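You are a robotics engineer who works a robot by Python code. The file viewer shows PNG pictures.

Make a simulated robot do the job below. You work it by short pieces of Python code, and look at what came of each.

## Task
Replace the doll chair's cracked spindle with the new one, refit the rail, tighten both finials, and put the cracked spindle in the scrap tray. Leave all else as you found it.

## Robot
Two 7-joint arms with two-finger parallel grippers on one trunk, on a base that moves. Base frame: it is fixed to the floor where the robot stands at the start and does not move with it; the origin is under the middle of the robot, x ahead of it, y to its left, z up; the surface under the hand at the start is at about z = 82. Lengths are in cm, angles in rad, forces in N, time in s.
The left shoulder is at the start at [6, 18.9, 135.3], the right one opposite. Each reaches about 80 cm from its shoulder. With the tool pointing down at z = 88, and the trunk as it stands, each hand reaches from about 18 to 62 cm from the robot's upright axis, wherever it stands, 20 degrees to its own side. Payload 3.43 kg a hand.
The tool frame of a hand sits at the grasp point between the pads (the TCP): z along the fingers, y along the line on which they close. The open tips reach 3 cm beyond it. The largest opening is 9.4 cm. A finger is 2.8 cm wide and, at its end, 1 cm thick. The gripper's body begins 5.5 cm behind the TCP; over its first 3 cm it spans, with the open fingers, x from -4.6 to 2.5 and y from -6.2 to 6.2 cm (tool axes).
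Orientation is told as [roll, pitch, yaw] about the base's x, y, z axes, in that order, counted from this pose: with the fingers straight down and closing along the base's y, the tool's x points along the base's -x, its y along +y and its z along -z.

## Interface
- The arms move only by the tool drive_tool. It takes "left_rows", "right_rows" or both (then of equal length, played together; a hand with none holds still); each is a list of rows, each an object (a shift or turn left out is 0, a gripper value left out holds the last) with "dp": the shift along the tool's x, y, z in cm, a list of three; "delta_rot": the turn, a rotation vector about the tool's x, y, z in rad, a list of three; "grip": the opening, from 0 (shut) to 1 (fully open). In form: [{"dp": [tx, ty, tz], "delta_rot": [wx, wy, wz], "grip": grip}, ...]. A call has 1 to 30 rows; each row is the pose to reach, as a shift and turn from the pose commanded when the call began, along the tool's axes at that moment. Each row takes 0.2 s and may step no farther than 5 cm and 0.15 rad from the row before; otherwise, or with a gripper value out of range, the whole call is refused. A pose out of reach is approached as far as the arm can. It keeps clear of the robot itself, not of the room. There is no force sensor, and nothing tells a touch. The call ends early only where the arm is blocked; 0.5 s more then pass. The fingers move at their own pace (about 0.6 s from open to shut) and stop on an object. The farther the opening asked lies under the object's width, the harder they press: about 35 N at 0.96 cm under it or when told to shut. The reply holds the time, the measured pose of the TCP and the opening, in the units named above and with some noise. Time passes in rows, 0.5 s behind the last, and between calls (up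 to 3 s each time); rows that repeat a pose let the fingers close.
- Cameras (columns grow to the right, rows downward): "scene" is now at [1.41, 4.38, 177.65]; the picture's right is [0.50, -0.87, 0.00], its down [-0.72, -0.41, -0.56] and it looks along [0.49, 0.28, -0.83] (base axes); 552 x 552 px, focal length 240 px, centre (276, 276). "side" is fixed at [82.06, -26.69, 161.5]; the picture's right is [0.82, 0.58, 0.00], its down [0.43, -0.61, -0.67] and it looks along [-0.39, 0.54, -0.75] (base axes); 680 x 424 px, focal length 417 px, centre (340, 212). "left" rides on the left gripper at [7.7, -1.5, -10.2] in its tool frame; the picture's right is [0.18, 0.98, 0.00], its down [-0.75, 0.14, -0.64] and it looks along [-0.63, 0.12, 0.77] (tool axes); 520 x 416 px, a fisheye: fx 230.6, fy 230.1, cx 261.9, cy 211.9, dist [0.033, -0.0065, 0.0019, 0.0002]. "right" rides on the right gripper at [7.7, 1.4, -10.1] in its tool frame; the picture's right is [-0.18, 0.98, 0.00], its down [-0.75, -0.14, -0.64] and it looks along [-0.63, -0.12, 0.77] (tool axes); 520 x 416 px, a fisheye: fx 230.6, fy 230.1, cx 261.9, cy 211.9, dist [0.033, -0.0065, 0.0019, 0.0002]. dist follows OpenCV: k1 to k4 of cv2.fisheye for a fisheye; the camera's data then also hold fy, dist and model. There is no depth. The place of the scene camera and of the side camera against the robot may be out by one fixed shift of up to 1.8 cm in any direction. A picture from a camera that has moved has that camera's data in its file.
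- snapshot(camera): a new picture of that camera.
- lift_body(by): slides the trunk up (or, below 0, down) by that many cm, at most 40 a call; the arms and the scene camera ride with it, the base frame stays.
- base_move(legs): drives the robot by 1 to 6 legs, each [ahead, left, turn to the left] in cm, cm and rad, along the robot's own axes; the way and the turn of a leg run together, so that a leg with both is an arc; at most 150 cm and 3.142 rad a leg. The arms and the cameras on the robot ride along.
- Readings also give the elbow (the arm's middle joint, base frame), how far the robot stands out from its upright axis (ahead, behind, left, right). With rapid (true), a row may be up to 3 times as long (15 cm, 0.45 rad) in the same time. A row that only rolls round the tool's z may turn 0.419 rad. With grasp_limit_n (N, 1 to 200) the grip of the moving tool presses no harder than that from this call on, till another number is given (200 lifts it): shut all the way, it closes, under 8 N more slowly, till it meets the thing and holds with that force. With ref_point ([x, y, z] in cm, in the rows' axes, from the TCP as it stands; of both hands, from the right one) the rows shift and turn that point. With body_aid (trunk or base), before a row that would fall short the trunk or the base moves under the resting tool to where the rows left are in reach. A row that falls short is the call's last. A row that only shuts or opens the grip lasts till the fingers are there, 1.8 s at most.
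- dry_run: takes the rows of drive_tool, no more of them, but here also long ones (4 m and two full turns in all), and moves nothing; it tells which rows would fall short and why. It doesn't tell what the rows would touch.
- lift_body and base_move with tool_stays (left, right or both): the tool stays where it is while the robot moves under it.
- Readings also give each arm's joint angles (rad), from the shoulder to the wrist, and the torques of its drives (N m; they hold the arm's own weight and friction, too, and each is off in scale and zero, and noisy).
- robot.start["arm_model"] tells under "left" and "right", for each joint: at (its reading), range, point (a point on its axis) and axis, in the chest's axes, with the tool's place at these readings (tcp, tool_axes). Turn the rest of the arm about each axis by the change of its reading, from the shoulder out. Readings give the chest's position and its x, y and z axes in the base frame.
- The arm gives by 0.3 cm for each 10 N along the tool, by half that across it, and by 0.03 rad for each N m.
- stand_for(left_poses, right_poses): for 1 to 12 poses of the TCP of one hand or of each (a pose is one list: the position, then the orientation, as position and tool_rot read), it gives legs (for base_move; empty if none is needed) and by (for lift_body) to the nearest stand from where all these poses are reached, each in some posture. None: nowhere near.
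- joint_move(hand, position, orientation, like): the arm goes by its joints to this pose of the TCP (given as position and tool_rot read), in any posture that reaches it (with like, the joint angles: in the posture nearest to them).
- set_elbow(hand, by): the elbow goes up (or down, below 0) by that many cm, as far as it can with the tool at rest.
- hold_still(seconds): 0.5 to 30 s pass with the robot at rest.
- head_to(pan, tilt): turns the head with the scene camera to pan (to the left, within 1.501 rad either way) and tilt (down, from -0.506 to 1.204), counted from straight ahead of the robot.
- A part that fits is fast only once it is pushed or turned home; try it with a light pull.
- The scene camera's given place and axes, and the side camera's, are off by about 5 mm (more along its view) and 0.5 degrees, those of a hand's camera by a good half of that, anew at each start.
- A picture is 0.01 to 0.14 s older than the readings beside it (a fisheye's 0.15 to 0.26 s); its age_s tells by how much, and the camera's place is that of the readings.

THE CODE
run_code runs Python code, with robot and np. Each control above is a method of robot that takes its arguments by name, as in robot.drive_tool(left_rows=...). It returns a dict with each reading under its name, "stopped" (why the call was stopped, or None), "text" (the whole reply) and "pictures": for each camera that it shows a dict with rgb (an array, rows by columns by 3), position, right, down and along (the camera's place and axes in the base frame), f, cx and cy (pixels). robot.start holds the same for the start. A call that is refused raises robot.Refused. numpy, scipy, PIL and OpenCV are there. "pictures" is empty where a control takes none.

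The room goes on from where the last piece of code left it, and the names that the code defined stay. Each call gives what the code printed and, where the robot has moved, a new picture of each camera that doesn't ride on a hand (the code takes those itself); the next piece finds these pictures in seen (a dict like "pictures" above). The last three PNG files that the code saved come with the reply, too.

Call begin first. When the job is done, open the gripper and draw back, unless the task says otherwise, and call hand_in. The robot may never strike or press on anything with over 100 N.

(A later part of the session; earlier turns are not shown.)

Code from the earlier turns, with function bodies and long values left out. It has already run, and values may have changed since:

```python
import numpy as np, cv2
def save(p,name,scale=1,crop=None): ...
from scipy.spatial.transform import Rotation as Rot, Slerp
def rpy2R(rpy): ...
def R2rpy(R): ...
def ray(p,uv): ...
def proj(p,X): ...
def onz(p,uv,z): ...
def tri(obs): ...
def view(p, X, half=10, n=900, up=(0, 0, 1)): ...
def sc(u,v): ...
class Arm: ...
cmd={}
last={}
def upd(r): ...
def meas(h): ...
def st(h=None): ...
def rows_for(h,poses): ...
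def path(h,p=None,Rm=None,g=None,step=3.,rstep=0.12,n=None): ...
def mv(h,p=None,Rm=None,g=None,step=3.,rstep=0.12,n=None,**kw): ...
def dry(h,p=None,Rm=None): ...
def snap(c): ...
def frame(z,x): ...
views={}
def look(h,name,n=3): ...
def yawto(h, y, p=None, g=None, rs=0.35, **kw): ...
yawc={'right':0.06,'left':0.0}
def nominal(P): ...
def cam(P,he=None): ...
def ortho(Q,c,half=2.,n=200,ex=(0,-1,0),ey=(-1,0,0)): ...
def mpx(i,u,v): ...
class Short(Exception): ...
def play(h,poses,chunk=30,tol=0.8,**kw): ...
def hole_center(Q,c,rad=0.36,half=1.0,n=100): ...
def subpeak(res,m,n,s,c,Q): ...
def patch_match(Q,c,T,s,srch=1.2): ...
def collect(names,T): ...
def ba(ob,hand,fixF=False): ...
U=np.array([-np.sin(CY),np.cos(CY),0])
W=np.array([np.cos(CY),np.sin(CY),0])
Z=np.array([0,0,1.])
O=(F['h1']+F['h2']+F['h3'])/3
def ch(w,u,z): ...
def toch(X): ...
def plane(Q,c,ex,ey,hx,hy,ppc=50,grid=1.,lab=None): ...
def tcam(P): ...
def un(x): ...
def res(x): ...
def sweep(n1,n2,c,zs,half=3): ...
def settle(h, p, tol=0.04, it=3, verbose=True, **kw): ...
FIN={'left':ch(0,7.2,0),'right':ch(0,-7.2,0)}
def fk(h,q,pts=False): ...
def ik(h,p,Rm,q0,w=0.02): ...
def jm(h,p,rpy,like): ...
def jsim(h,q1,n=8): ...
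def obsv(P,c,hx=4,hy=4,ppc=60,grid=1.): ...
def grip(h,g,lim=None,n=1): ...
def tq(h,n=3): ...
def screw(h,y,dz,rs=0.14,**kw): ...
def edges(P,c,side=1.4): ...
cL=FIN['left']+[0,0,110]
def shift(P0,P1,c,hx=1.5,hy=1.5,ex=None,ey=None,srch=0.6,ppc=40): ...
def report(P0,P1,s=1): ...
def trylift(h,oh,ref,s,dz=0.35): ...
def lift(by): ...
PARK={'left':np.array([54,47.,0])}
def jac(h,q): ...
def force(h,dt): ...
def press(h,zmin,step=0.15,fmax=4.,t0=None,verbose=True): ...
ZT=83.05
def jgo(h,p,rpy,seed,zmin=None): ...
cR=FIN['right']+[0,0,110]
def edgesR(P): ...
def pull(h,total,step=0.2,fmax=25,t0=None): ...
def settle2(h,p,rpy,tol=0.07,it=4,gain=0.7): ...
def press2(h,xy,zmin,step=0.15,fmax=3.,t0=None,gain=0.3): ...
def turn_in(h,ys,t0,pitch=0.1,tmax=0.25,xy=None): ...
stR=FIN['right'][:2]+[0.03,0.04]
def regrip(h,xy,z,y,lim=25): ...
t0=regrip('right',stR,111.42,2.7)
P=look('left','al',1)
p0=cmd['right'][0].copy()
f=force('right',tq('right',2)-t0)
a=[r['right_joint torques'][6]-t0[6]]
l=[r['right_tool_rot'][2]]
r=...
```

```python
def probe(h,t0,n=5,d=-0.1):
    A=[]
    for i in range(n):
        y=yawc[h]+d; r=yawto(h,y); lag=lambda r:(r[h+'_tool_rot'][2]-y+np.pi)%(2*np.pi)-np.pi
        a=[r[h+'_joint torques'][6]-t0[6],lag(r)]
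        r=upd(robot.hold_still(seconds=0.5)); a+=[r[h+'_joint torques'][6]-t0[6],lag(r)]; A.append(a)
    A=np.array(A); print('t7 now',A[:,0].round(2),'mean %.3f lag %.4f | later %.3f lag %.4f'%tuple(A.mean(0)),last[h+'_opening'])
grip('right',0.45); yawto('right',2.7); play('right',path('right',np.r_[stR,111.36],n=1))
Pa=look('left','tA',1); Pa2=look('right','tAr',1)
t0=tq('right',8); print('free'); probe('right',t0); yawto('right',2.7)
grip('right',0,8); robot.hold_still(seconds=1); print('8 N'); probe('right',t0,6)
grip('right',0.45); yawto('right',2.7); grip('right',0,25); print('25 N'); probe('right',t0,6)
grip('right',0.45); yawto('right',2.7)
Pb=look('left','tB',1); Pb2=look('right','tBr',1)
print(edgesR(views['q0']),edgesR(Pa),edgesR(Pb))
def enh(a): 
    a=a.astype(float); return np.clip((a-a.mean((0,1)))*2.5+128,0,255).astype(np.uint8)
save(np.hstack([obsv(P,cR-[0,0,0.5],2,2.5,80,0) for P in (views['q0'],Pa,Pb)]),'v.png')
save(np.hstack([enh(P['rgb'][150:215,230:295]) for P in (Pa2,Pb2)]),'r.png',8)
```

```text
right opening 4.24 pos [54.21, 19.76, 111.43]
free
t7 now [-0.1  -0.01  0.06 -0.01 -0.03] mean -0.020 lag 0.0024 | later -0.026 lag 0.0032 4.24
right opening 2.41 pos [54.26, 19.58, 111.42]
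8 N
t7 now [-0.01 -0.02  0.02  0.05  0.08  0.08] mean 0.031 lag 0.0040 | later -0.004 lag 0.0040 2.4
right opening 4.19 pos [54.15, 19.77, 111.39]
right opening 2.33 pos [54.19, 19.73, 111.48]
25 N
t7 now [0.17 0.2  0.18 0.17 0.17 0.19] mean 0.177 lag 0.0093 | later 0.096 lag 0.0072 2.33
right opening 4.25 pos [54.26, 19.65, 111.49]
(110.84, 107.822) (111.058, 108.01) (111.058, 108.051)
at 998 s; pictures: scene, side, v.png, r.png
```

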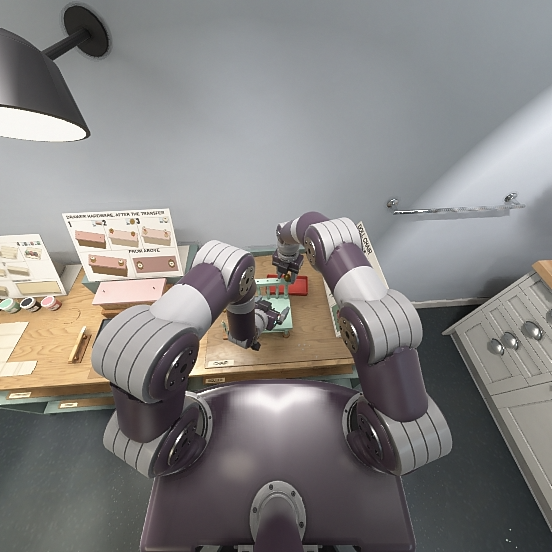

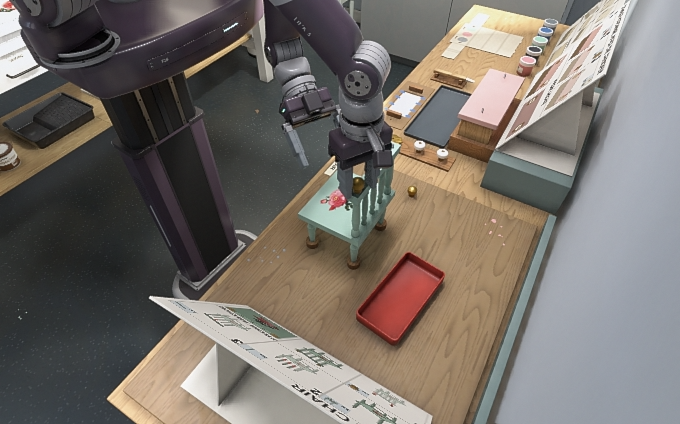

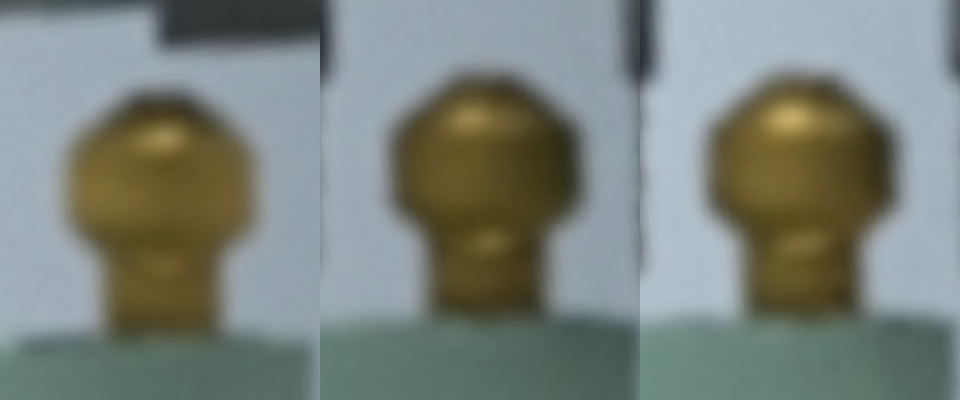

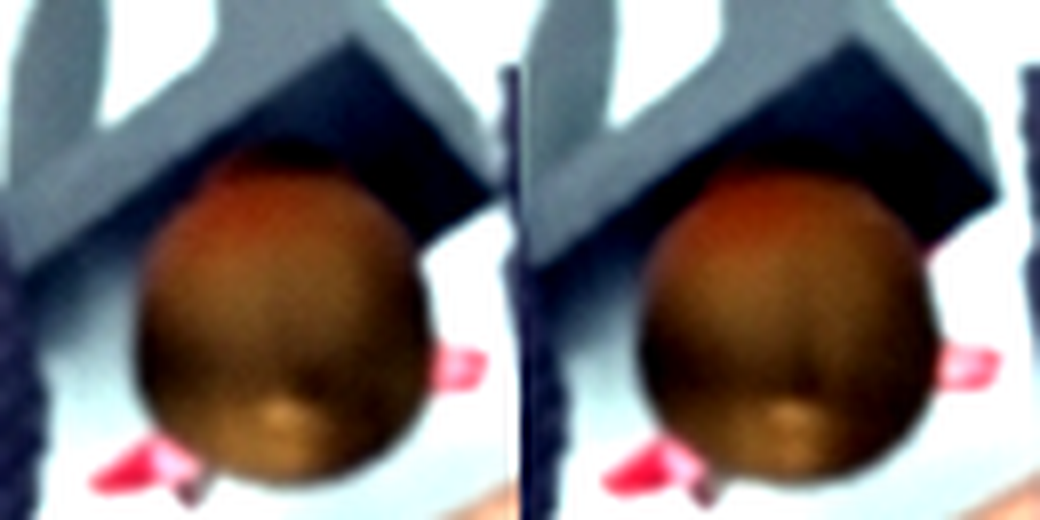

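```python
grip('right',0,200); probe('right',t0,6,-0.07)
grip('right',0.45)
mv('right',cmd['right'][0]+[0,0,4.5],step=1.5)
mv('right',(46,8,118)); yawto('right',0.1)
mv('left',(42,30,114),(0,-0.9,-0.2)); mv('left',(46,44,119),(0,-0.9,0.04))
mv('right',(44,8,119),(0,0,0.1),g=1)
jgo('right',(44,8,119),(0,-0.9,0.1),[-0.1,0.4,0.6,2.1,0,-0.9,0],114)
jgo('left',(46,44,119),(0,0,0.04),[0.04,0.5,0.3,1.8,0,0.55,0],114)
print(last['trunk travel left (down, up)'],last['chest position'])
```

```text
right opening 2.29 pos [54.09, 19.78, 111.44]
t7 now [0.25 0.17 0.35 0.28 0.3  0.22] mean 0.259 lag 0.0087 | later 0.124 lag 0.0047 2.29
right opening 4.17 pos [54.07, 19.78, 111.45]
right at [ 54.21  19.82 115.93] [0.001, 0.001, 2.286] err [0.04 0.11 0.07] rerr [-0.   0.2  0.5] open 4.17
right at [ 45.92   8.03 118.17] [0.001, -0.001, 2.286] err [-0.08  0.03  0.17] rerr [0.1 0.3 0.5] open 4.17
left at [ 42.08  29.92 113.88] [0.001, -0.898, -0.2] err [ 0.08 -0.08 -0.12] rerr [0.1 0.2 0.1] open 9.42
left at [ 46.03  44.02 119.04] [0.001, -0.893, 0.039] err [0.03 0.02 0.04] rerr [ 0.   0.7 -0. ] open 9.42
right at [ 43.91   7.89 119.19] [0.0, 0.004, 0.105] err [-0.09 -0.11  0.19] rerr [-0.   0.4  0.5] open 9.39
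right [-0.089  0.341  0.656  2.219 -0.006 -0.975 -0.002] 0.0 box [ 43.878   7.786 115.927] [ 45.41    8.027 119.269]
jm err [0.07 0.   0.13]
right [44.07, 8.0, 119.13] [0.002, -0.903, 0.095] open 9.39 q [-0.087, 0.014, 1.075, 1.957, -0.007, -0.808, 0.002] tq [0.23, -9.85, -5.58, -2.37, 0.03, -0.72, -0.12] elb [21.94, 6.09, 158.29]
left [ 0.044  0.546  0.278  1.734  0.002  0.583 -0.008] 0.0 box [ 45.909  43.868 116.853] [ 47.408  44.054 119.18 ]
jm err [-0.01  0.09 -0.07]
left [45.99, 44.09, 118.93] [-0.002, 0.003, 0.038] open 9.42 q [0.042, 0.452, 0.445, 1.63, 0.002, 0.616, -0.01] tq [-0.12, -12.56, -8.91, -4.12, 0.08, -0.03, -0.09] elb [27.34, 43.06, 159.28]
[-95.5, 3.5] [0.21, 23.36, 138.3]
at 1019 s; pictures: scene, side
```

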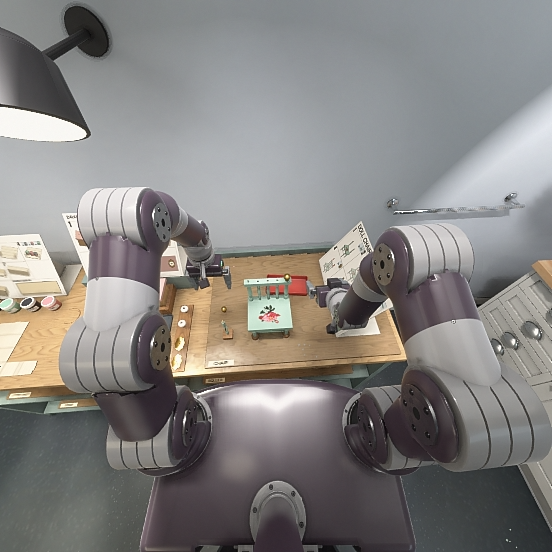

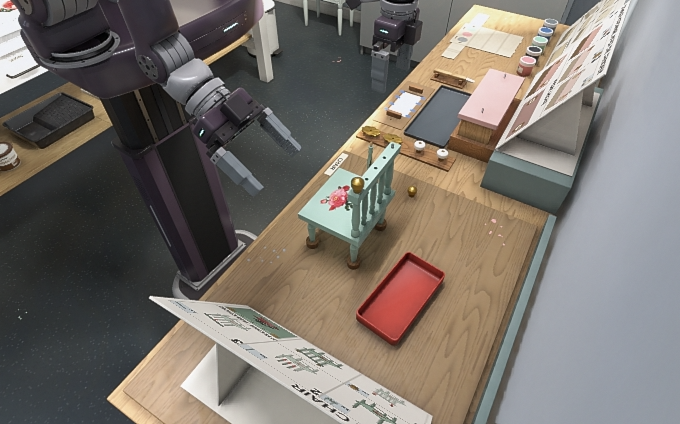

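```python
lift(-2.5)
mv('left',(53,41.7,114),(0,0,0.04),g=0.45); yawto('left',-1.5); mv('left',(53.1,34,113.5),(0,0,-1.5))
P=look('left','stL',2); im0=plane(cam(P),FIN['left']+[0,0,108.7],(0,-1,0),(-1,0,0),2,2,100)
yawto('left',0.07); mv('left',(58,35.6,113.0)) 
P=look('left','stL2',2); im1=plane(cam(P),FIN['left']+[0,0,108.7],(0,-1,0),(-1,0,0),2,2,100)
pf=PARK['left']; print(pf)
mv('left',(pf[0],pf[1],113.5)); yawto('left',-1.5)
mv('left',pf+[0,0,12],(0,0,-1.5)); mv('left',pf+[0,0,5]); P=look('left','pk',2)
im=plane(cam(P),(pf[0],pf[1],ZT+1.95),(0,-1,0),(-1,0,0),2,2,100); save(np.hstack([im0,im1,im]),'v.png')
```

```text
trunk [-93.0, 6.0] None
left at [ 53.    41.57 113.83] [0.0, 0.003, 0.038] err [ 0.   -0.13 -0.17] rerr [-0.   0.3 -0.2] open 5.92
left at [ 53.16  33.93 113.6 ] [-0.006, 0.001, -1.503] err [ 0.06 -0.07  0.1 ] rerr [ 0.1  0.6 -0.3] open 4.21
left at [ 58.11  35.69 112.86] [0.003, 0.008, 0.07] err [ 0.11  0.09 -0.14] rerr [ 0.2  0.8 -0. ] open 4.21
[53.85 47.04 86.78]
left at [ 53.99  47.   113.47] [-0.001, 0.003, 0.069] err [ 0.14 -0.04 -0.03] rerr [-0.1  0.3 -0.1] open 4.21
left at [53.73 47.15 98.6 ] [-0.003, -0.001, -1.502] err [-0.12  0.11 -0.18] rerr [-0.1  0.3 -0.2] open 4.21
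left at [53.63 46.98 91.62] [-0.003, 0.0, -1.502] err [-0.22 -0.06 -0.16] rerr [-0.   0.3 -0.2] open 4.21
at 1035 s; pictures: scene, side, v.png
```

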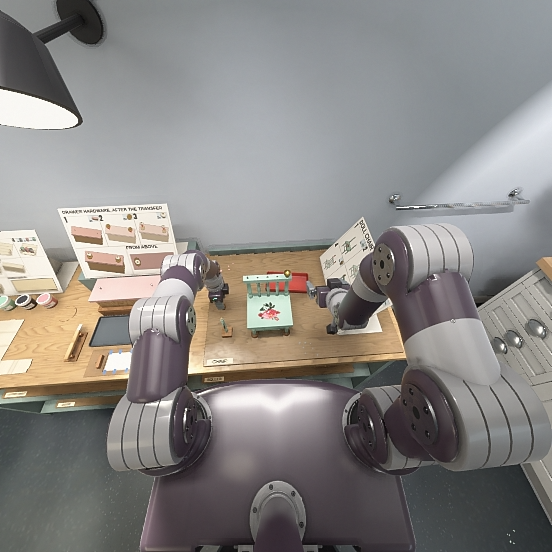

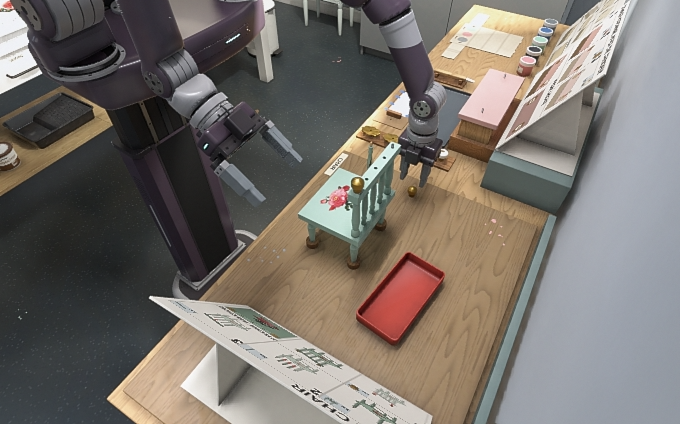

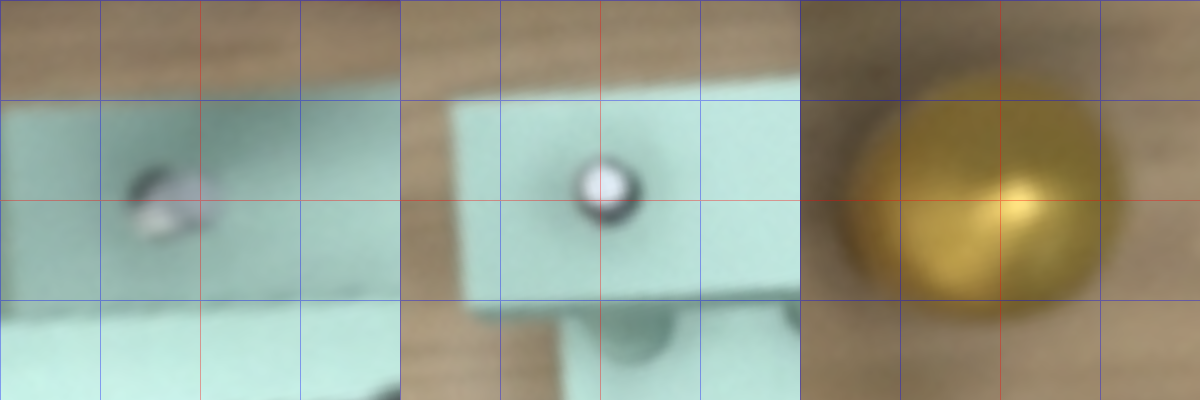

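```python
mv('left',pf+[0,0.06,0.3],step=1); settle2('left',pf+[0,0.06,0.02],(0,0,-1.5),gain=0.4,it=5,tol=0.09)
t0=tq('left',2); grip('left',0,25); print(force('left',tq('left',2)-t0))
mv('left',cmd['left'][0]+[0,0,3],step=1); mv('left',(53.9,47,115))
mv('left',FIN['left']+[0,0,114.5],(0,0,-1.5))
mv('right',(42,16,117),(0,-0.9,0.3)); mv('right',(42,26.5,109),(0,-0.9,0.56))
mv('left',FIN['left']+[0,0,113.0],step=0.6)
ims=[]
for y in (-1.01,0.56,2.13):
    yawto('left',y); settle2('left',FIN['left']+[0,0,112.9],(0,0,y),gain=0.4,it=3,tol=0.09)
    P=look('right','al',2); ims.append(obsv(P,FIN['left']+[0,0,110],2.5,3,100)); print(meas('left')[0]-FIN['left'])
save(np.hstack(ims),'v.png')
```

```text
left at [53.9  47.05 86.94] [-0.003, 0.0, -1.502] err [ 0.05 -0.05 -0.14] rerr [-0.   0.3 -0.2] open 4.21
left settled err [ 0.   -0.03  0.04] rerr [-0.     0.001 -0.002] cmd off [-0.062  0.082  0.088]
left opening 2.34 pos [53.78, 47.03, 86.88]
[-0.314  0.136  0.152 -0.066 -0.035 -0.002]
left at [53.74 47.08 89.79] [0.001, -0.001, -1.502] err [-0.05 -0.1  -0.1 ] rerr [-0.1  0.1 -0.5] open 2.34
left at [ 53.91  47.03 114.89] [0.001, -0.001, -1.502] err [ 0.01  0.03 -0.11] rerr [-0.1  0.1 -0.5] open 2.34
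left at [ 53.23  33.77 114.59] [0.001, -0.001, -1.502] err [ 0.17 -0.26  0.09] rerr [-0.1 -0.1 -0.2] open 2.34
right at [ 41.88  16.14 117.1 ] [0.002, -0.899, 0.295] err [-0.12  0.14  0.1 ] rerr [ 0.1  0.1 -0.3] open 9.39
right at [ 41.78  26.64 108.97] [0.006, -0.898, 0.554] err [-0.22  0.14 -0.03] rerr [ 0.2  0.4 -0.1] open 9.39
left at [ 53.19  34.05 113.07] [0.001, -0.001, -1.502] err [0.13 0.02 0.07] rerr [-0.1 -0.1 -0.2] open 2.34
left settled err [ 0.026 -0.018 -0.07 ] rerr [0.001 0.001 0.   ] cmd off [-0.054 -0.017  0.032]
[  0.026  -0.013 112.83 ]
left settled err [-0.114 -0.113 -0.08 ] rerr [-0.003  0.003  0.004] cmd off [-0.135 -0.033  0.064]
[ -0.114  -0.113 112.82 ]
left settled err [0.071 0.047 0.01 ] rerr [ 0.005 -0.004  0.006] cmd off [-0.047  0.063  0.008]
[  0.066   0.047 112.91 ]
at 1072 s; pictures: scene, side, v.png
```

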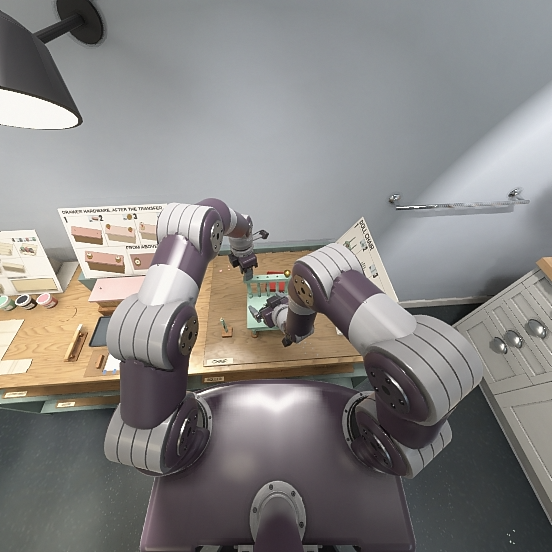

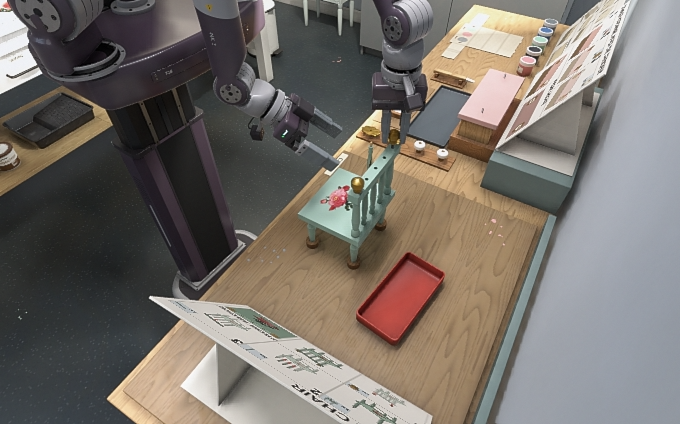

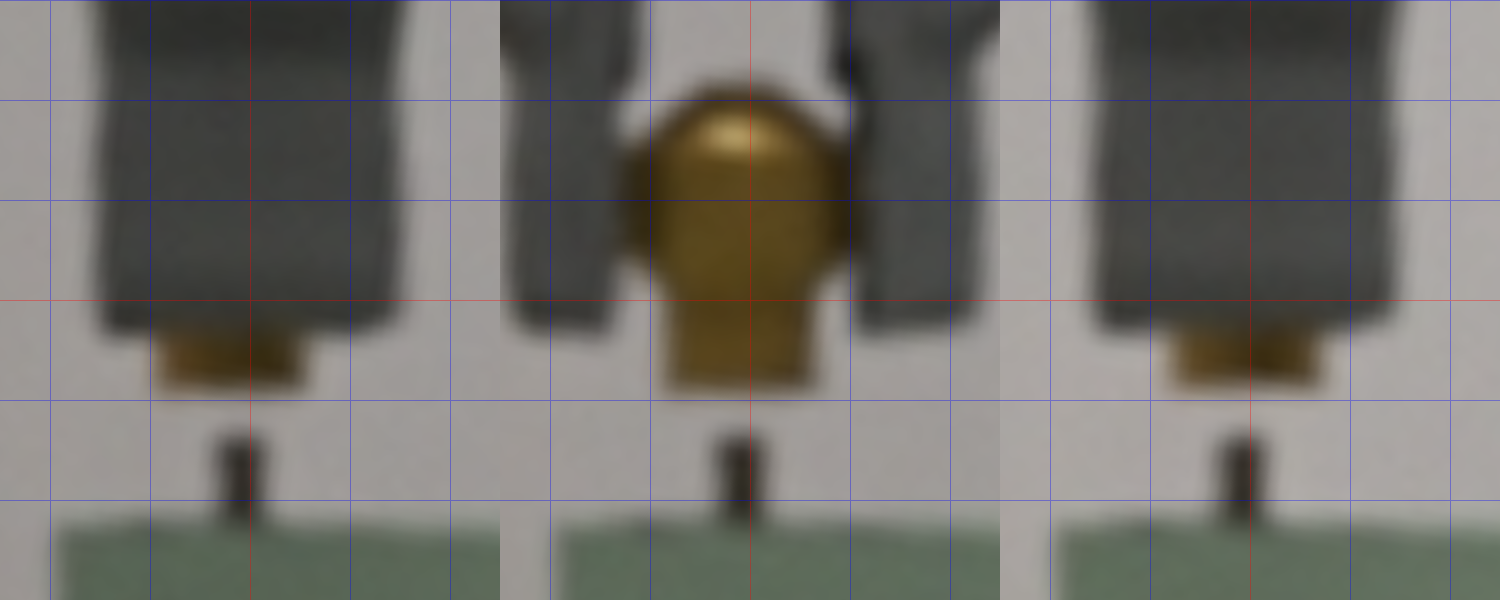

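```python
yawto('left',2.7)
tgt=FIN['left']+np.array([-0.02,0.025,0])
mv('left',tgt+[0,0,112.65],n=1); settle2('left',tgt+[0,0,112.62],(0,0,2.7),gain=0.3,it=5,tol=0.1)
t0=tq('left',4)
hit=press2('left',tgt,111.4,step=0.15,fmax=2.5,t0=t0); print(hit)
P=look('right','al',1); ims=[obsv(P,cL,2.5,3,80,1)]
if hit and last['left_position'][2]<112.05:
    stL=FIN['left'][:2]+[0.05,0]
    turn_in('left',np.linspace(2.7,-2.6,7)[1:],t0,xy=lambda y: stL+0.07*np.array([np.cos(y),np.sin(y)]))
    p0,sh,dt,dz=trylift('left','right',None,1,0.35); print(force('left',tq('left',2)-t0))
    ims+=[obsv(views[n],cL,2.5,3,80,1) for n in ('p0','p1')]
save(np.hstack(ims),'v.png')
```

```text
left at [ 53.2   34.03 112.58] [-0.002, -0.004, 2.699] err [ 0.16 -0.03 -0.07] rerr [ 0.1  0.5 -0.4] open 2.34
left settled err [-0.039 -0.058 -0.04 ] rerr [ 0.003 -0.006  0.001] cmd off [-0.004  0.089  0.073]
cmd z 112.54 exy [0.226 0.062] z 112.47 F [-0.3  0.1  0.2] M [-0.02 -0.05  0.  ] 2.34
cmd z 112.39 exy [-0.034  0.052] z 112.21 F [ 0.  -0.3  0. ] M [0.04 0.02 0.01] 2.34
cmd z 112.24 exy [-0.004 -0.078] z 112.08 F [-0.2 -0.  -0. ] M [-0.   -0.    0.01] 2.34
cmd z 112.09 exy [ 0.176 -0.098] z 112.05 F [-0.6 -0.2  0. ] M [-0.03  0.05  0.01] 2.34
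cmd z 111.94 exy [0.026 0.042] z 111.96 F [-0.7  0.5 -0.4] M [-0.13  0.06  0.01] 2.34
cmd z 111.79 exy [0.026 0.032] z 111.96 F [-1.1  2.1  2.7] M [ 0.03 -0.01  0.04] 2.34
True
yaw 1.82 lag 0.006 z 111.78 cmd 111.78 t7 0.01 F [-0.5  1.9  2.9] 2.34
yaw 0.93 lag 0.006 z 111.82 cmd 111.77 t7 0.00 F [-0.4  2.4  2.6] 2.34
yaw 0.05 lag 0.004 z 111.87 cmd 111.75 t7 0.00 F [-0.3  1.9  2.6] 2.34
yaw -0.83 lag 0.005 z 111.87 cmd 111.74 t7 -0.04 F [-0.8  2.1  3.1] 2.34
yaw -1.72 lag 0.002 z 111.78 cmd 111.72 t7 -0.04 F [-0.6  1.9  3.1] 2.34
yaw -2.60 lag 0.001 z 111.76 cmd 111.71 t7 -0.04 F [-0.6  2.1  2.8] 2.34
lift test: dz 0.13 dtq [-3.745 -2.965 -1.495] rail moved [-0.035  0.109  0.997]
[-0.79  -1.471 -5.017  0.087  0.13   0.033]
at 1113 s; pictures: scene, side, v.png
```

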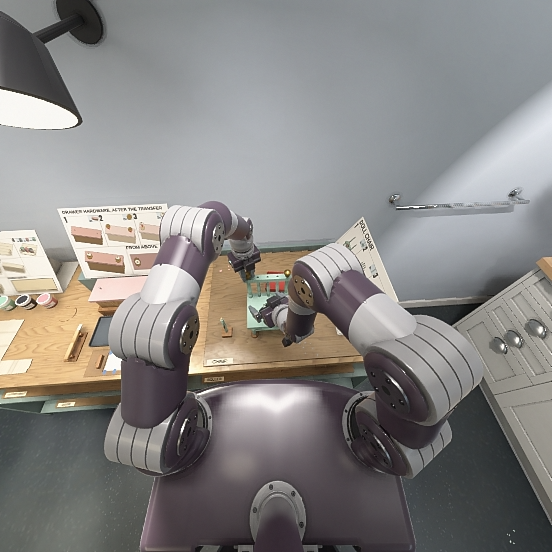

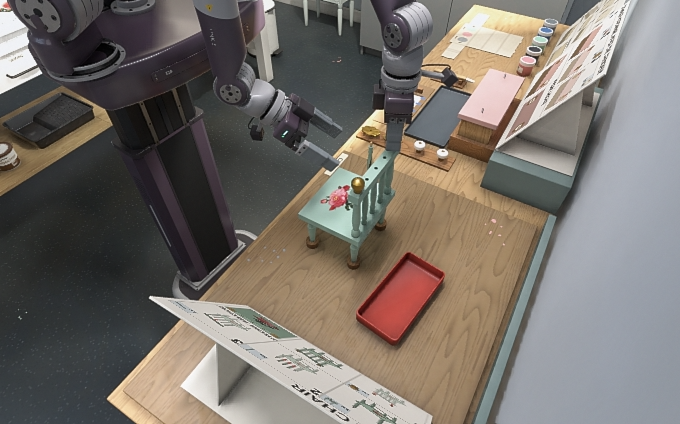

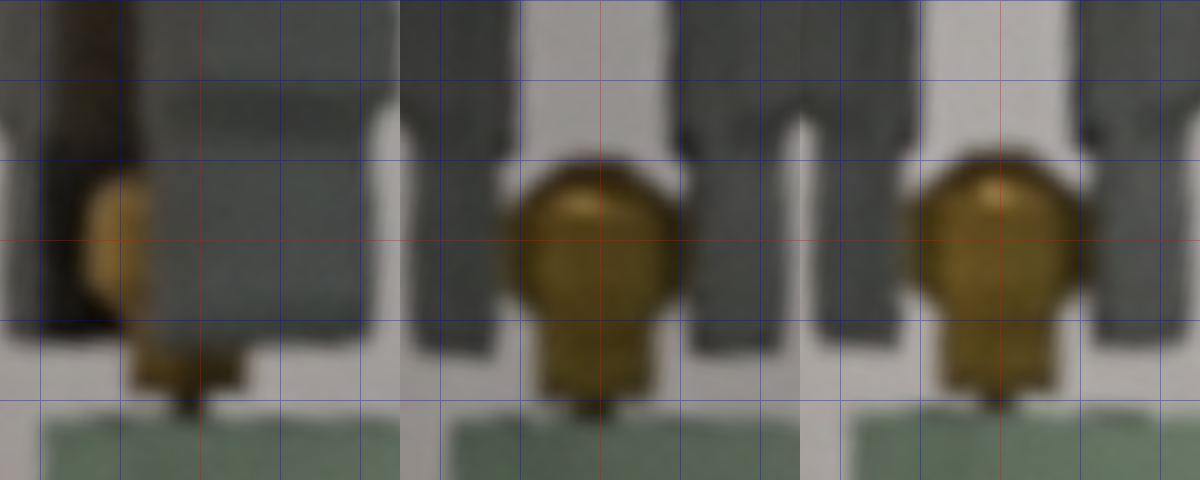

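```python
mv('left',p0,n=3)
for k,z in enumerate((111.65,111.57)):
    t0=regrip('left',stL,z,2.7)
    turn_in('left',np.linspace(2.7,-2.6,4)[1:],t0,pitch=0.12,tmax=0.2)
t0=regrip('left',stL,111.48,2.7)
n=0
for y in np.arange(2.7,-2.6,-0.25)[1:]:
    r=yawto('left',y,p=cmd['left'][0]-[0,0,0.005]); t=r['left_joint torques'][6]-t0[6]
    print('yaw %.2f t7 %.2f lag %.3f z %.2f'%(y,t,r['left_tool_rot'][2]-y,r['left_position'][2]))
    n=n+1 if t<-0.11 else 0
    if n>=2: break
P=look('right','al',1); save(obsv(P,cL,2.5,3,80,1),'v.png')
```

```text
left at [ 53.16  33.93 111.78] [0.001, 0.006, -2.594] err [ 0.11 -0.07  0.07] rerr [0.4 0.  0.2] open 2.34
left opening 4.23 pos [53.11, 33.92, 111.66]
left opening 2.35 pos [53.28, 34.04, 111.76]
yaw 0.93 lag 0.003 z 111.73 cmd 111.62 t7 -0.03 F [-0.9 -0.4  2.7] 2.35
yaw -0.83 lag 0.000 z 111.69 cmd 111.58 t7 0.03 F [-1.3  3.1  3.7] 2.35
yaw -2.60 lag -0.001 z 111.64 cmd 111.55 t7 0.01 F [1.7 1.8 3. ] 2.35
left opening 4.25 pos [53.15, 34.14, 111.53]
left opening 2.36 pos [53.09, 34.15, 111.64]
yaw 0.93 lag 0.006 z 111.52 cmd 111.54 t7 0.03 F [-0.6  1.1  0.1] 2.36
yaw -0.83 lag 0.002 z 111.46 cmd 111.50 t7 0.07 F [-0.1  2.4  2.5] 2.36
yaw -2.60 lag 0.005 z 111.5 cmd 111.47 t7 0.05 F [-0.5 -0.2 -0.2] 2.36
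left opening 4.25 pos [53.18, 34.14, 111.5]
left opening 2.31 pos [53.29, 34.02, 111.41]
yaw 2.45 t7 -0.04 lag 0.002 z 111.47
yaw 2.20 t7 -0.03 lag 0.001 z 111.46
yaw 1.95 t7 -0.02 lag 0.004 z 111.46
yaw 1.70 t7 0.04 lag 0.003 z 111.45
yaw 1.45 t7 0.03 lag 0.008 z 111.30
yaw 1.20 t7 0.03 lag 0.002 z 111.30
yaw 0.95 t7 0.01 lag 0.003 z 111.41
yaw 0.70 t7 -0.02 lag 0.001 z 111.41
yaw 0.45 t7 -0.05 lag 0.005 z 111.40
yaw 0.20 t7 -0.08 lag 0.002 z 111.43
yaw -0.05 t7 -0.05 lag 0.009 z 111.46
yaw -0.30 t7 -0.13 lag 0.008 z 111.53
yaw -0.55 t7 0.01 lag 0.009 z 111.55
yaw -0.80 t7 -0.01 lag 0.006 z 111.42
yaw -1.05 t7 -0.08 lag 0.006 z 111.42
yaw -1.30 t7 -0.20 lag 0.013 z 111.45
yaw -1.55 t7 -0.16 lag 0.010 z 111.46
at 1180 s; pictures: scene, side, v.png
```

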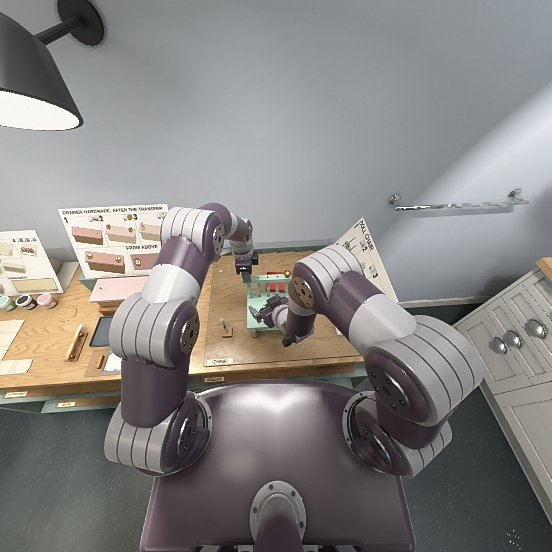

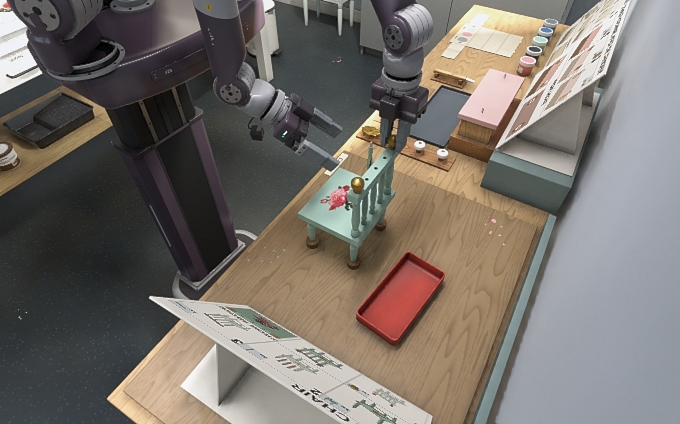

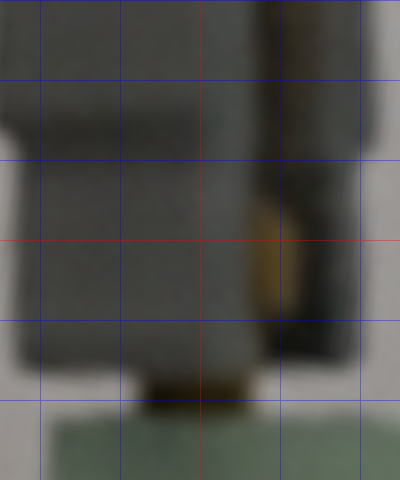

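```python
probe('left',t0,5,-0.1)
grip('left',0.45); yawto('left',1.3); play('left',path('left',np.r_[stL,111.42],n=1)); t0=tq('left',6)
grip('left',0,200); probe('left',t0,8,-0.09)
grip('left',0.45); yawto('left',0.56)
P=look('right','tL',1); print(edges(views['o0'],cL),edges(P,cL))
mv('left',cmd['left'][0]+[0,0,4.5],step=1.5)
mv('left',(46,46,118))
mv('right',(41.5,26,108),(0,-0.9,0.1))
P=look('right','chk2',2); save(plane(cam(P),ch(0,0,103),-U,-Z,10,10),'r.png')
```

```text
t7 now [-0.13 -0.08 -0.17 -0.16 -0.12] mean -0.130 lag 0.0102 | later -0.073 lag 0.0094 2.31
left opening 4.22 pos [53.11, 33.99, 111.58]
left opening 2.35 pos [53.2, 33.89, 111.6]
t7 now [-0.23 -0.17 -0.2  -0.21 -0.22 -0.23 -0.25 -0.19] mean -0.211 lag 0.0119 | later -0.110 lag 0.0076 2.27
left opening 4.2 pos [53.2, 34.08, 111.43]
(110.911, 107.777) (110.85, 107.775)
left at [ 53.18  34.15 116.1 ] [-0.003, 0.001, 0.562] err [0.07 0.12 0.18] rerr [-0.1  0.5 -0.2] open 4.2
left at [ 46.13  46.16 118.18] [-0.006, -0.001, 0.562] err [0.13 0.16 0.18] rerr [-0.2  0.2 -0.2] open 4.2
right at [ 41.51  25.9  108.03] [0.001, -0.898, 0.101] err [ 0.01 -0.1   0.03] rerr [0.  0.2 0.2] open 9.39
at 1210 s; pictures: scene, side, r.png
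```

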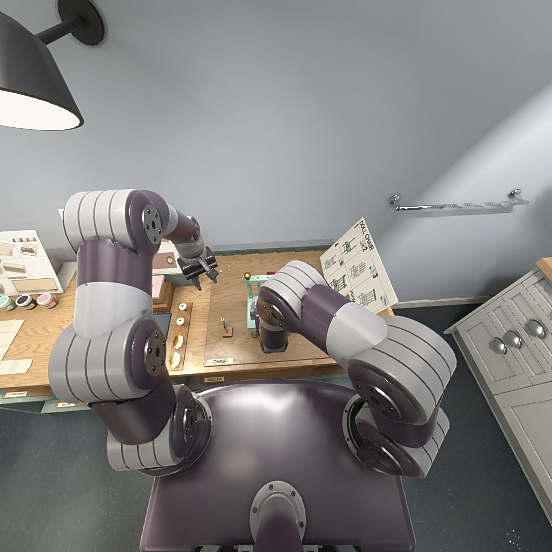

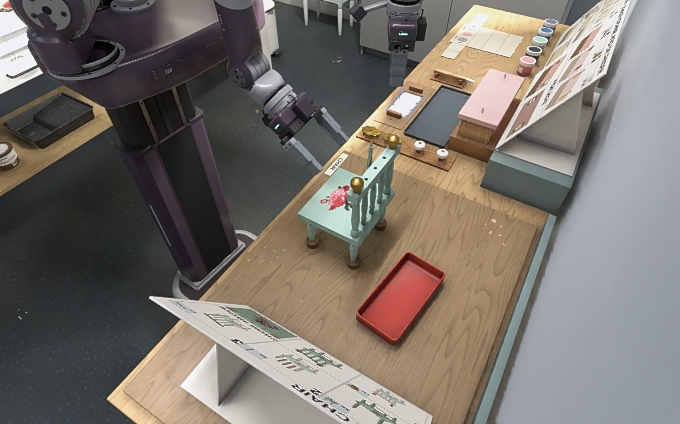

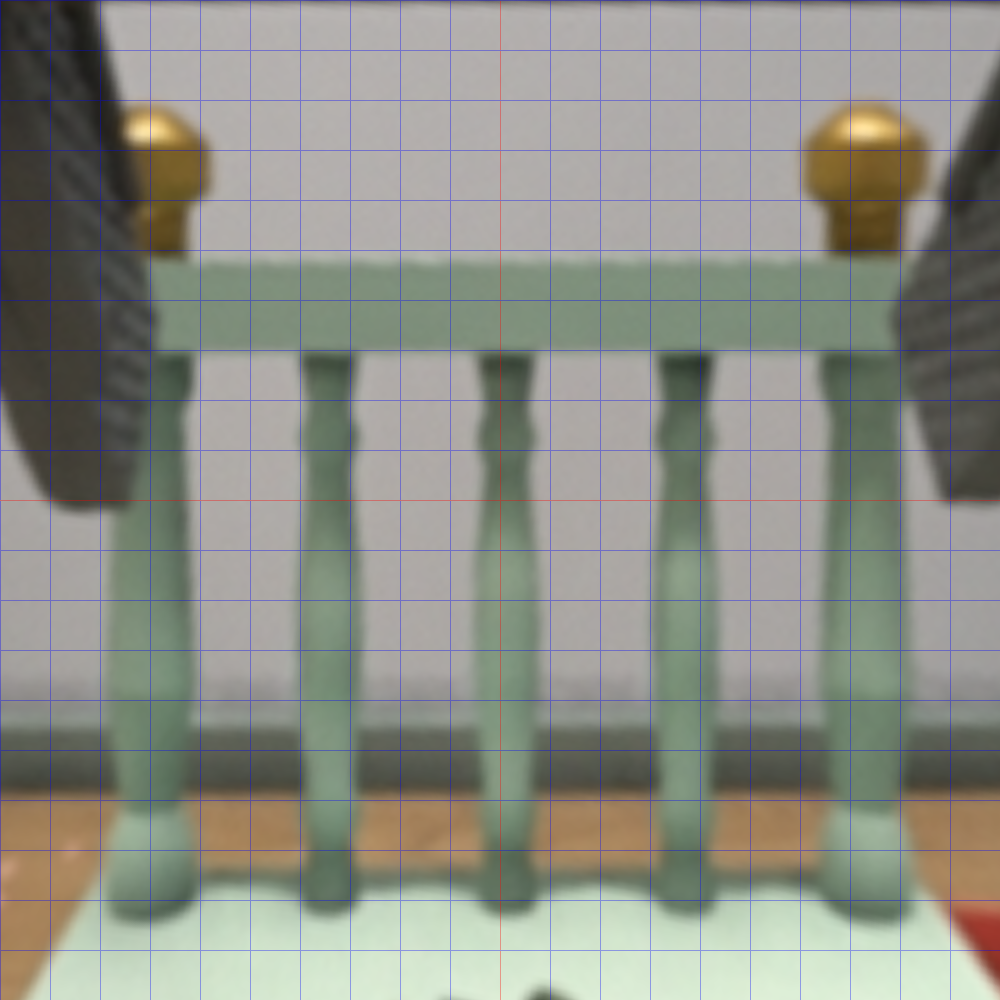

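```python
mv('right',(41,18,114),(0,-0.9,0.1)); mv('right',(44,8,119),(0,-0.9,0.1))
ims=[]
for z in (83.3,85.3):
    ims.append(np.hstack([plane(cam(views[n]),(68,18,z),(0,-1,0),(-1,0,0),13,8,18,2) for n in ('cr0','b5','parkR2')]))
save(np.vstack(ims),'v.png'); st(); print(last['chest position'])
```

```text
right at [ 40.95  17.96 113.91] [0.005, -0.898, 0.103] err [-0.05 -0.04 -0.09] rerr [0.3 0.2 0.7] open 9.39
right at [ 44.07   8.13 118.93] [0.001, -0.899, 0.102] err [ 0.07  0.13 -0.07] rerr [0.1 0.1 0.3] open 9.39
left [46.02, 45.94, 118.28] [-0.003, 0.002, 0.563] open 4.2 q [0.091, 0.386, 0.522, 1.566, 0.003, 0.667, 0.466] tq [-0.46, -12.35, -9.01, -4.62, -0.01, -0.1, -0.07] elb [26.28, 44.33, 157.71]
right [44.07, 8.13, 118.93] [0.001, -0.899, 0.102] open 9.39 q [-0.087, -0.065, 1.042, 2.002, -0.016, -0.737, 0.003] tq [0.09, -8.85, -5.88, -3.1, 0.1, -0.65, -0.09] elb [20.33, 5.59, 157.62]
[0.04, 23.31, 136.0]
at 1213 s; pictures: scene, side, v.png
```

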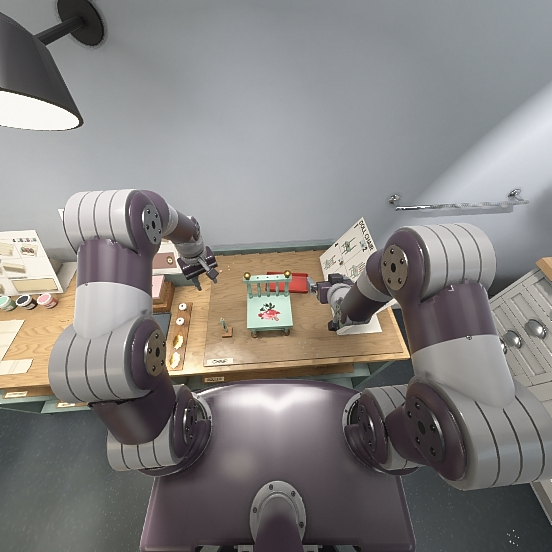

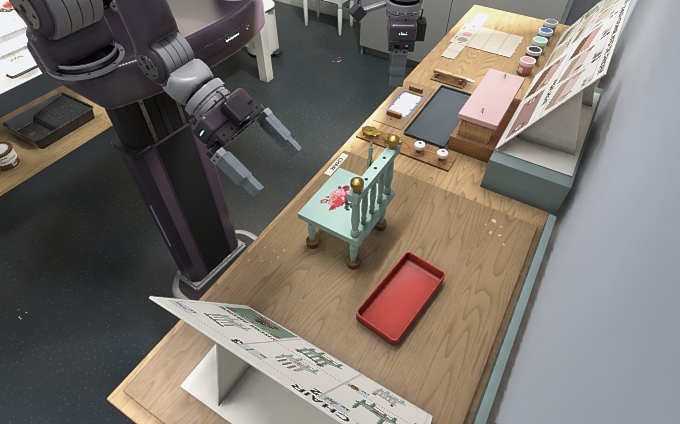

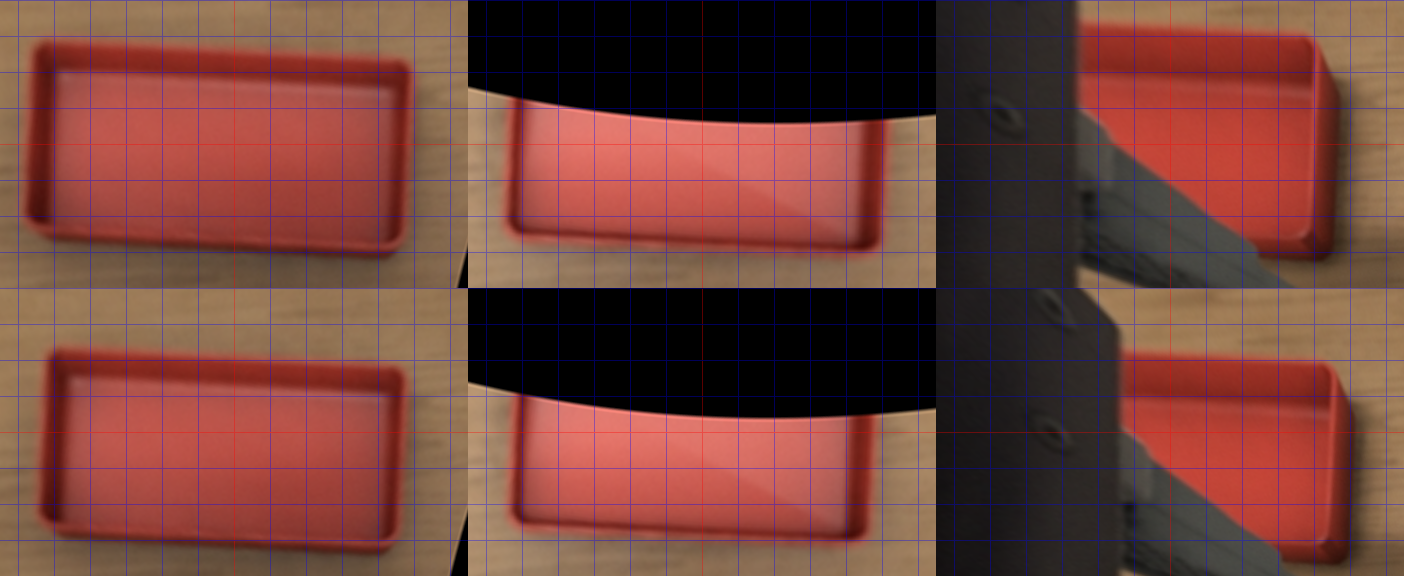

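```python
from scipy.spatial import cKDTree
def boxpts(lo,hi,s=0.7):
    g=[np.linspace(a,b,max(2,int((b-a)/s)+1)) for a,b in zip(lo,hi)]
    return np.stack(np.meshgrid(*g),-1).reshape(-1,3)
def chb(lo,hi): P=boxpts(lo,hi); return O+P[:,:1]*W+P[:,1:2]*U+P[:,2:]*Z
chair=np.vstack([chb((-14.2,-8.8,93.3),(1.6,8.8,94.9)),chb((-1.2,-8.8,94.9),(1.2,8.8,111))]+[chb((w-1.4,u-1.4,83),(w+1.4,u+1.4,93.3)) for w in (-12.3,0) for u in (-7.2,7.2)])
card=np.array([[x,-1.8-15.2*t+(-0.06)*(x-41)*-1,83.5+25.5*t] for x in np.arange(41,88,1.) for t in np.linspace(0,1,30)])
tw=boxpts((-4.9,-9.8,83),(4.9,9.8,85.7),0.4); tw=tw[(abs(tw[:,0])>4.5)|(abs(tw[:,1])>9.4)]; tray=tw@Rot.from_euler('z',-0.055).as_matrix().T+[67.1,18.6,0]
trees={k:cKDTree(v) for k,v in dict(chair=chair,card=card,tray=tray).items()}
body=np.vstack([boxpts((-4.6,-6.4,-13),(2.5,6.4,-5.5),1),boxpts((2.5,-1,-14),(10.5,4,-9),1)])
fing=boxpts((-1.4,-2.9,-5.5),(1.4,2.9,3),0.5)
def clear(h,q):
    p,Rm,J=fk(h,q,True); B=body@Rm.T+p; Fg=fing@Rm.T+p
    caps=[(p-13*Rm[:,2],J[5],5.),(J[5],J[3],6.)]
    out={}
    for k,t in trees.items():
        d=min(t.query(B)[0].min(),t.query(Fg)[0].min())
        for a,b,r in caps: d=min(d,t.query(np.linspace(a,b,20))[0].min()-r)
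        out[k]=round(float(d),1)
    out['zbody']=round(float(B[:,2].min()),1); out['zfing']=round(float(Fg[:,2].min()),1)
    return out
AL=0.9; SC=np.array([42.36,44.03,91.0]); 
chest0=list(last['chest position'])
for dz in (0,-6,-10):
    last['chest position']=[chest0[0],chest0[1],chest0[2]+dz]
    for yw in (0.0,-0.25):
        Rp=rpy2R((0,-AL,yw)); p=SC-2.2*Rp[:,2]
        q,e=ik('right',p,Rp,[-1.1,1.2,0.6,0.9,1.4,-1,0]); print('pick',dz,yw,q,round(e,2),clear('right',q))
    for ga,be in ((0.3,0.45),(0.45,0.35),(0.2,0.6)):
        s=np.array([np.sin(ga),np.cos(ga),0]); z=s*np.cos(AL)-Z*np.sin(AL); x=s*np.sin(AL)+Z*np.cos(AL)
        Rl=Rot.from_rotvec(-be*s).as_matrix()@frame(z,x); p=np.array([67.4,17.3,85.4])-2.2*Rl[:,2]
        q,e=ik('right',p,Rl,[-0.05,1.4,0.2,0.8,1.2,-0.7,0.5]); print('lay',dz,ga,be,Rl[:,2],q,round(e,2),clear('right',q))
last['chest position']=chest0
```

```text
pick 0 0.0 [-1.129  1.513  0.398  0.809  1.501 -0.792 -0.548] 0.0 {'chair': 3.9, 'card': 41.2, 'tray': 23.4, 'zbody': 89.7, 'zfing': 89.4}
pick 0 -0.25 [-1.158  1.728  0.178  0.615  1.895 -0.955 -0.782] 0.0 {'chair': 5.7, 'card': 43.2, 'tray': 23.9, 'zbody': 89.7, 'zfing': 89.4}
lay 0 0.3 0.45 [ 0.509  0.493 -0.705] [-0.041  2.181 -0.216  0.343  1.245  0.494  0.725] 1.17 {'chair': 1.6, 'card': 9.8, 'tray': 0.7, 'zbody': 86.0, 'zfing': 83.4}
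lay 0 0.45 0.35 [ 0.512  0.443 -0.736] [-0.061  2.171 -0.216  0.343  1.144  0.45   1.003] 0.83 {'chair': 1.1, 'card': 10.6, 'tray': 0.8, 'zbody': 86.5, 'zfing': 83.4}
lay 0 0.2 0.6 [ 0.557  0.521 -0.647] [-0.029  2.208 -0.216  0.343  1.445  0.508  0.37 ] 1.07 {'chair': 0.3, 'card': 8.7, 'tray': 0.6, 'zbody': 85.0, 'zfing': 83.1}
pick -6 0.0 [-1.129  1.258  0.495  0.987  1.483 -0.793 -0.522] 0.0 {'chair': 3.9, 'card': 41.2, 'tray': 23.4, 'zbody': 89.7, 'zfing': 89.4}
pick -6 -0.25 [-1.158  1.422  0.334  0.819  1.858 -0.939 -0.717] 0.0 {'chair': 5.7, 'card': 43.2, 'tray': 23.9, 'zbody': 89.7, 'zfing': 89.4}
lay -6 0.3 0.45 [ 0.509  0.493 -0.705] [-0.033  1.701  0.174  0.568  1.463  0.497  0.465] 0.0 {'chair': 2.4, 'card': 9.2, 'tray': 1.0, 'zbody': 85.5, 'zfing': 82.8}
lay -6 0.45 0.35 [ 0.512  0.443 -0.736] [-0.056  1.668  0.164  0.632  1.467  0.426  0.639] 0.0 {'chair': 1.6, 'card': 10.3, 'tray': 1.0, 'zbody': 86.2, 'zfing': 83.0}
lay -6 0.2 0.6 [ 0.557  0.521 -0.647] [-0.02   1.673  0.343  0.419  1.597  0.532  0.183] 0.0 {'chair': 0.4, 'card': 8.0, 'tray': 0.6, 'zbody': 84.4, 'zfing': 82.5}
pick -10 0.0 [-1.13   1.116  0.522  1.093  1.492 -0.793 -0.535] 0.0 {'chair': 3.9, 'card': 41.2, 'tray': 23.4, 'zbody': 89.7, 'zfing': 89.4}
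pick -10 -0.25 [-1.158  1.266  0.385  0.925  1.857 -0.939 -0.716] 0.0 {'chair': 5.7, 'card': 43.2, 'tray': 23.9, 'zbody': 89.7, 'zfing': 89.4}
lay -10 0.3 0.45 [ 0.509  0.493 -0.705] [-0.033  1.476  0.321  0.679  1.527  0.494  0.393] 0.0 {'chair': 2.4, 'card': 9.2, 'tray': 1.0, 'zbody': 85.5, 'zfing': 82.8}
lay -10 0.45 0.35 [ 0.512  0.443 -0.736] [-0.056  1.458  0.292  0.742  1.529  0.424  0.571] 0.0 {'chair': 1.6, 'card': 10.3, 'tray': 1.0, 'zbody': 86.2, 'zfing': 83.0}
lay -10 0.2 0.6 [ 0.557  0.521 -0.647] [-0.021  1.437  0.514  0.515  1.649  0.534  0.123] 0.0 {'chair': 0.4, 'card': 8.0, 'tray': 0.6, 'zbody': 84.4, 'zfing': 82.5}
at 1213 s; pictures: none, as the robot has not moved
```

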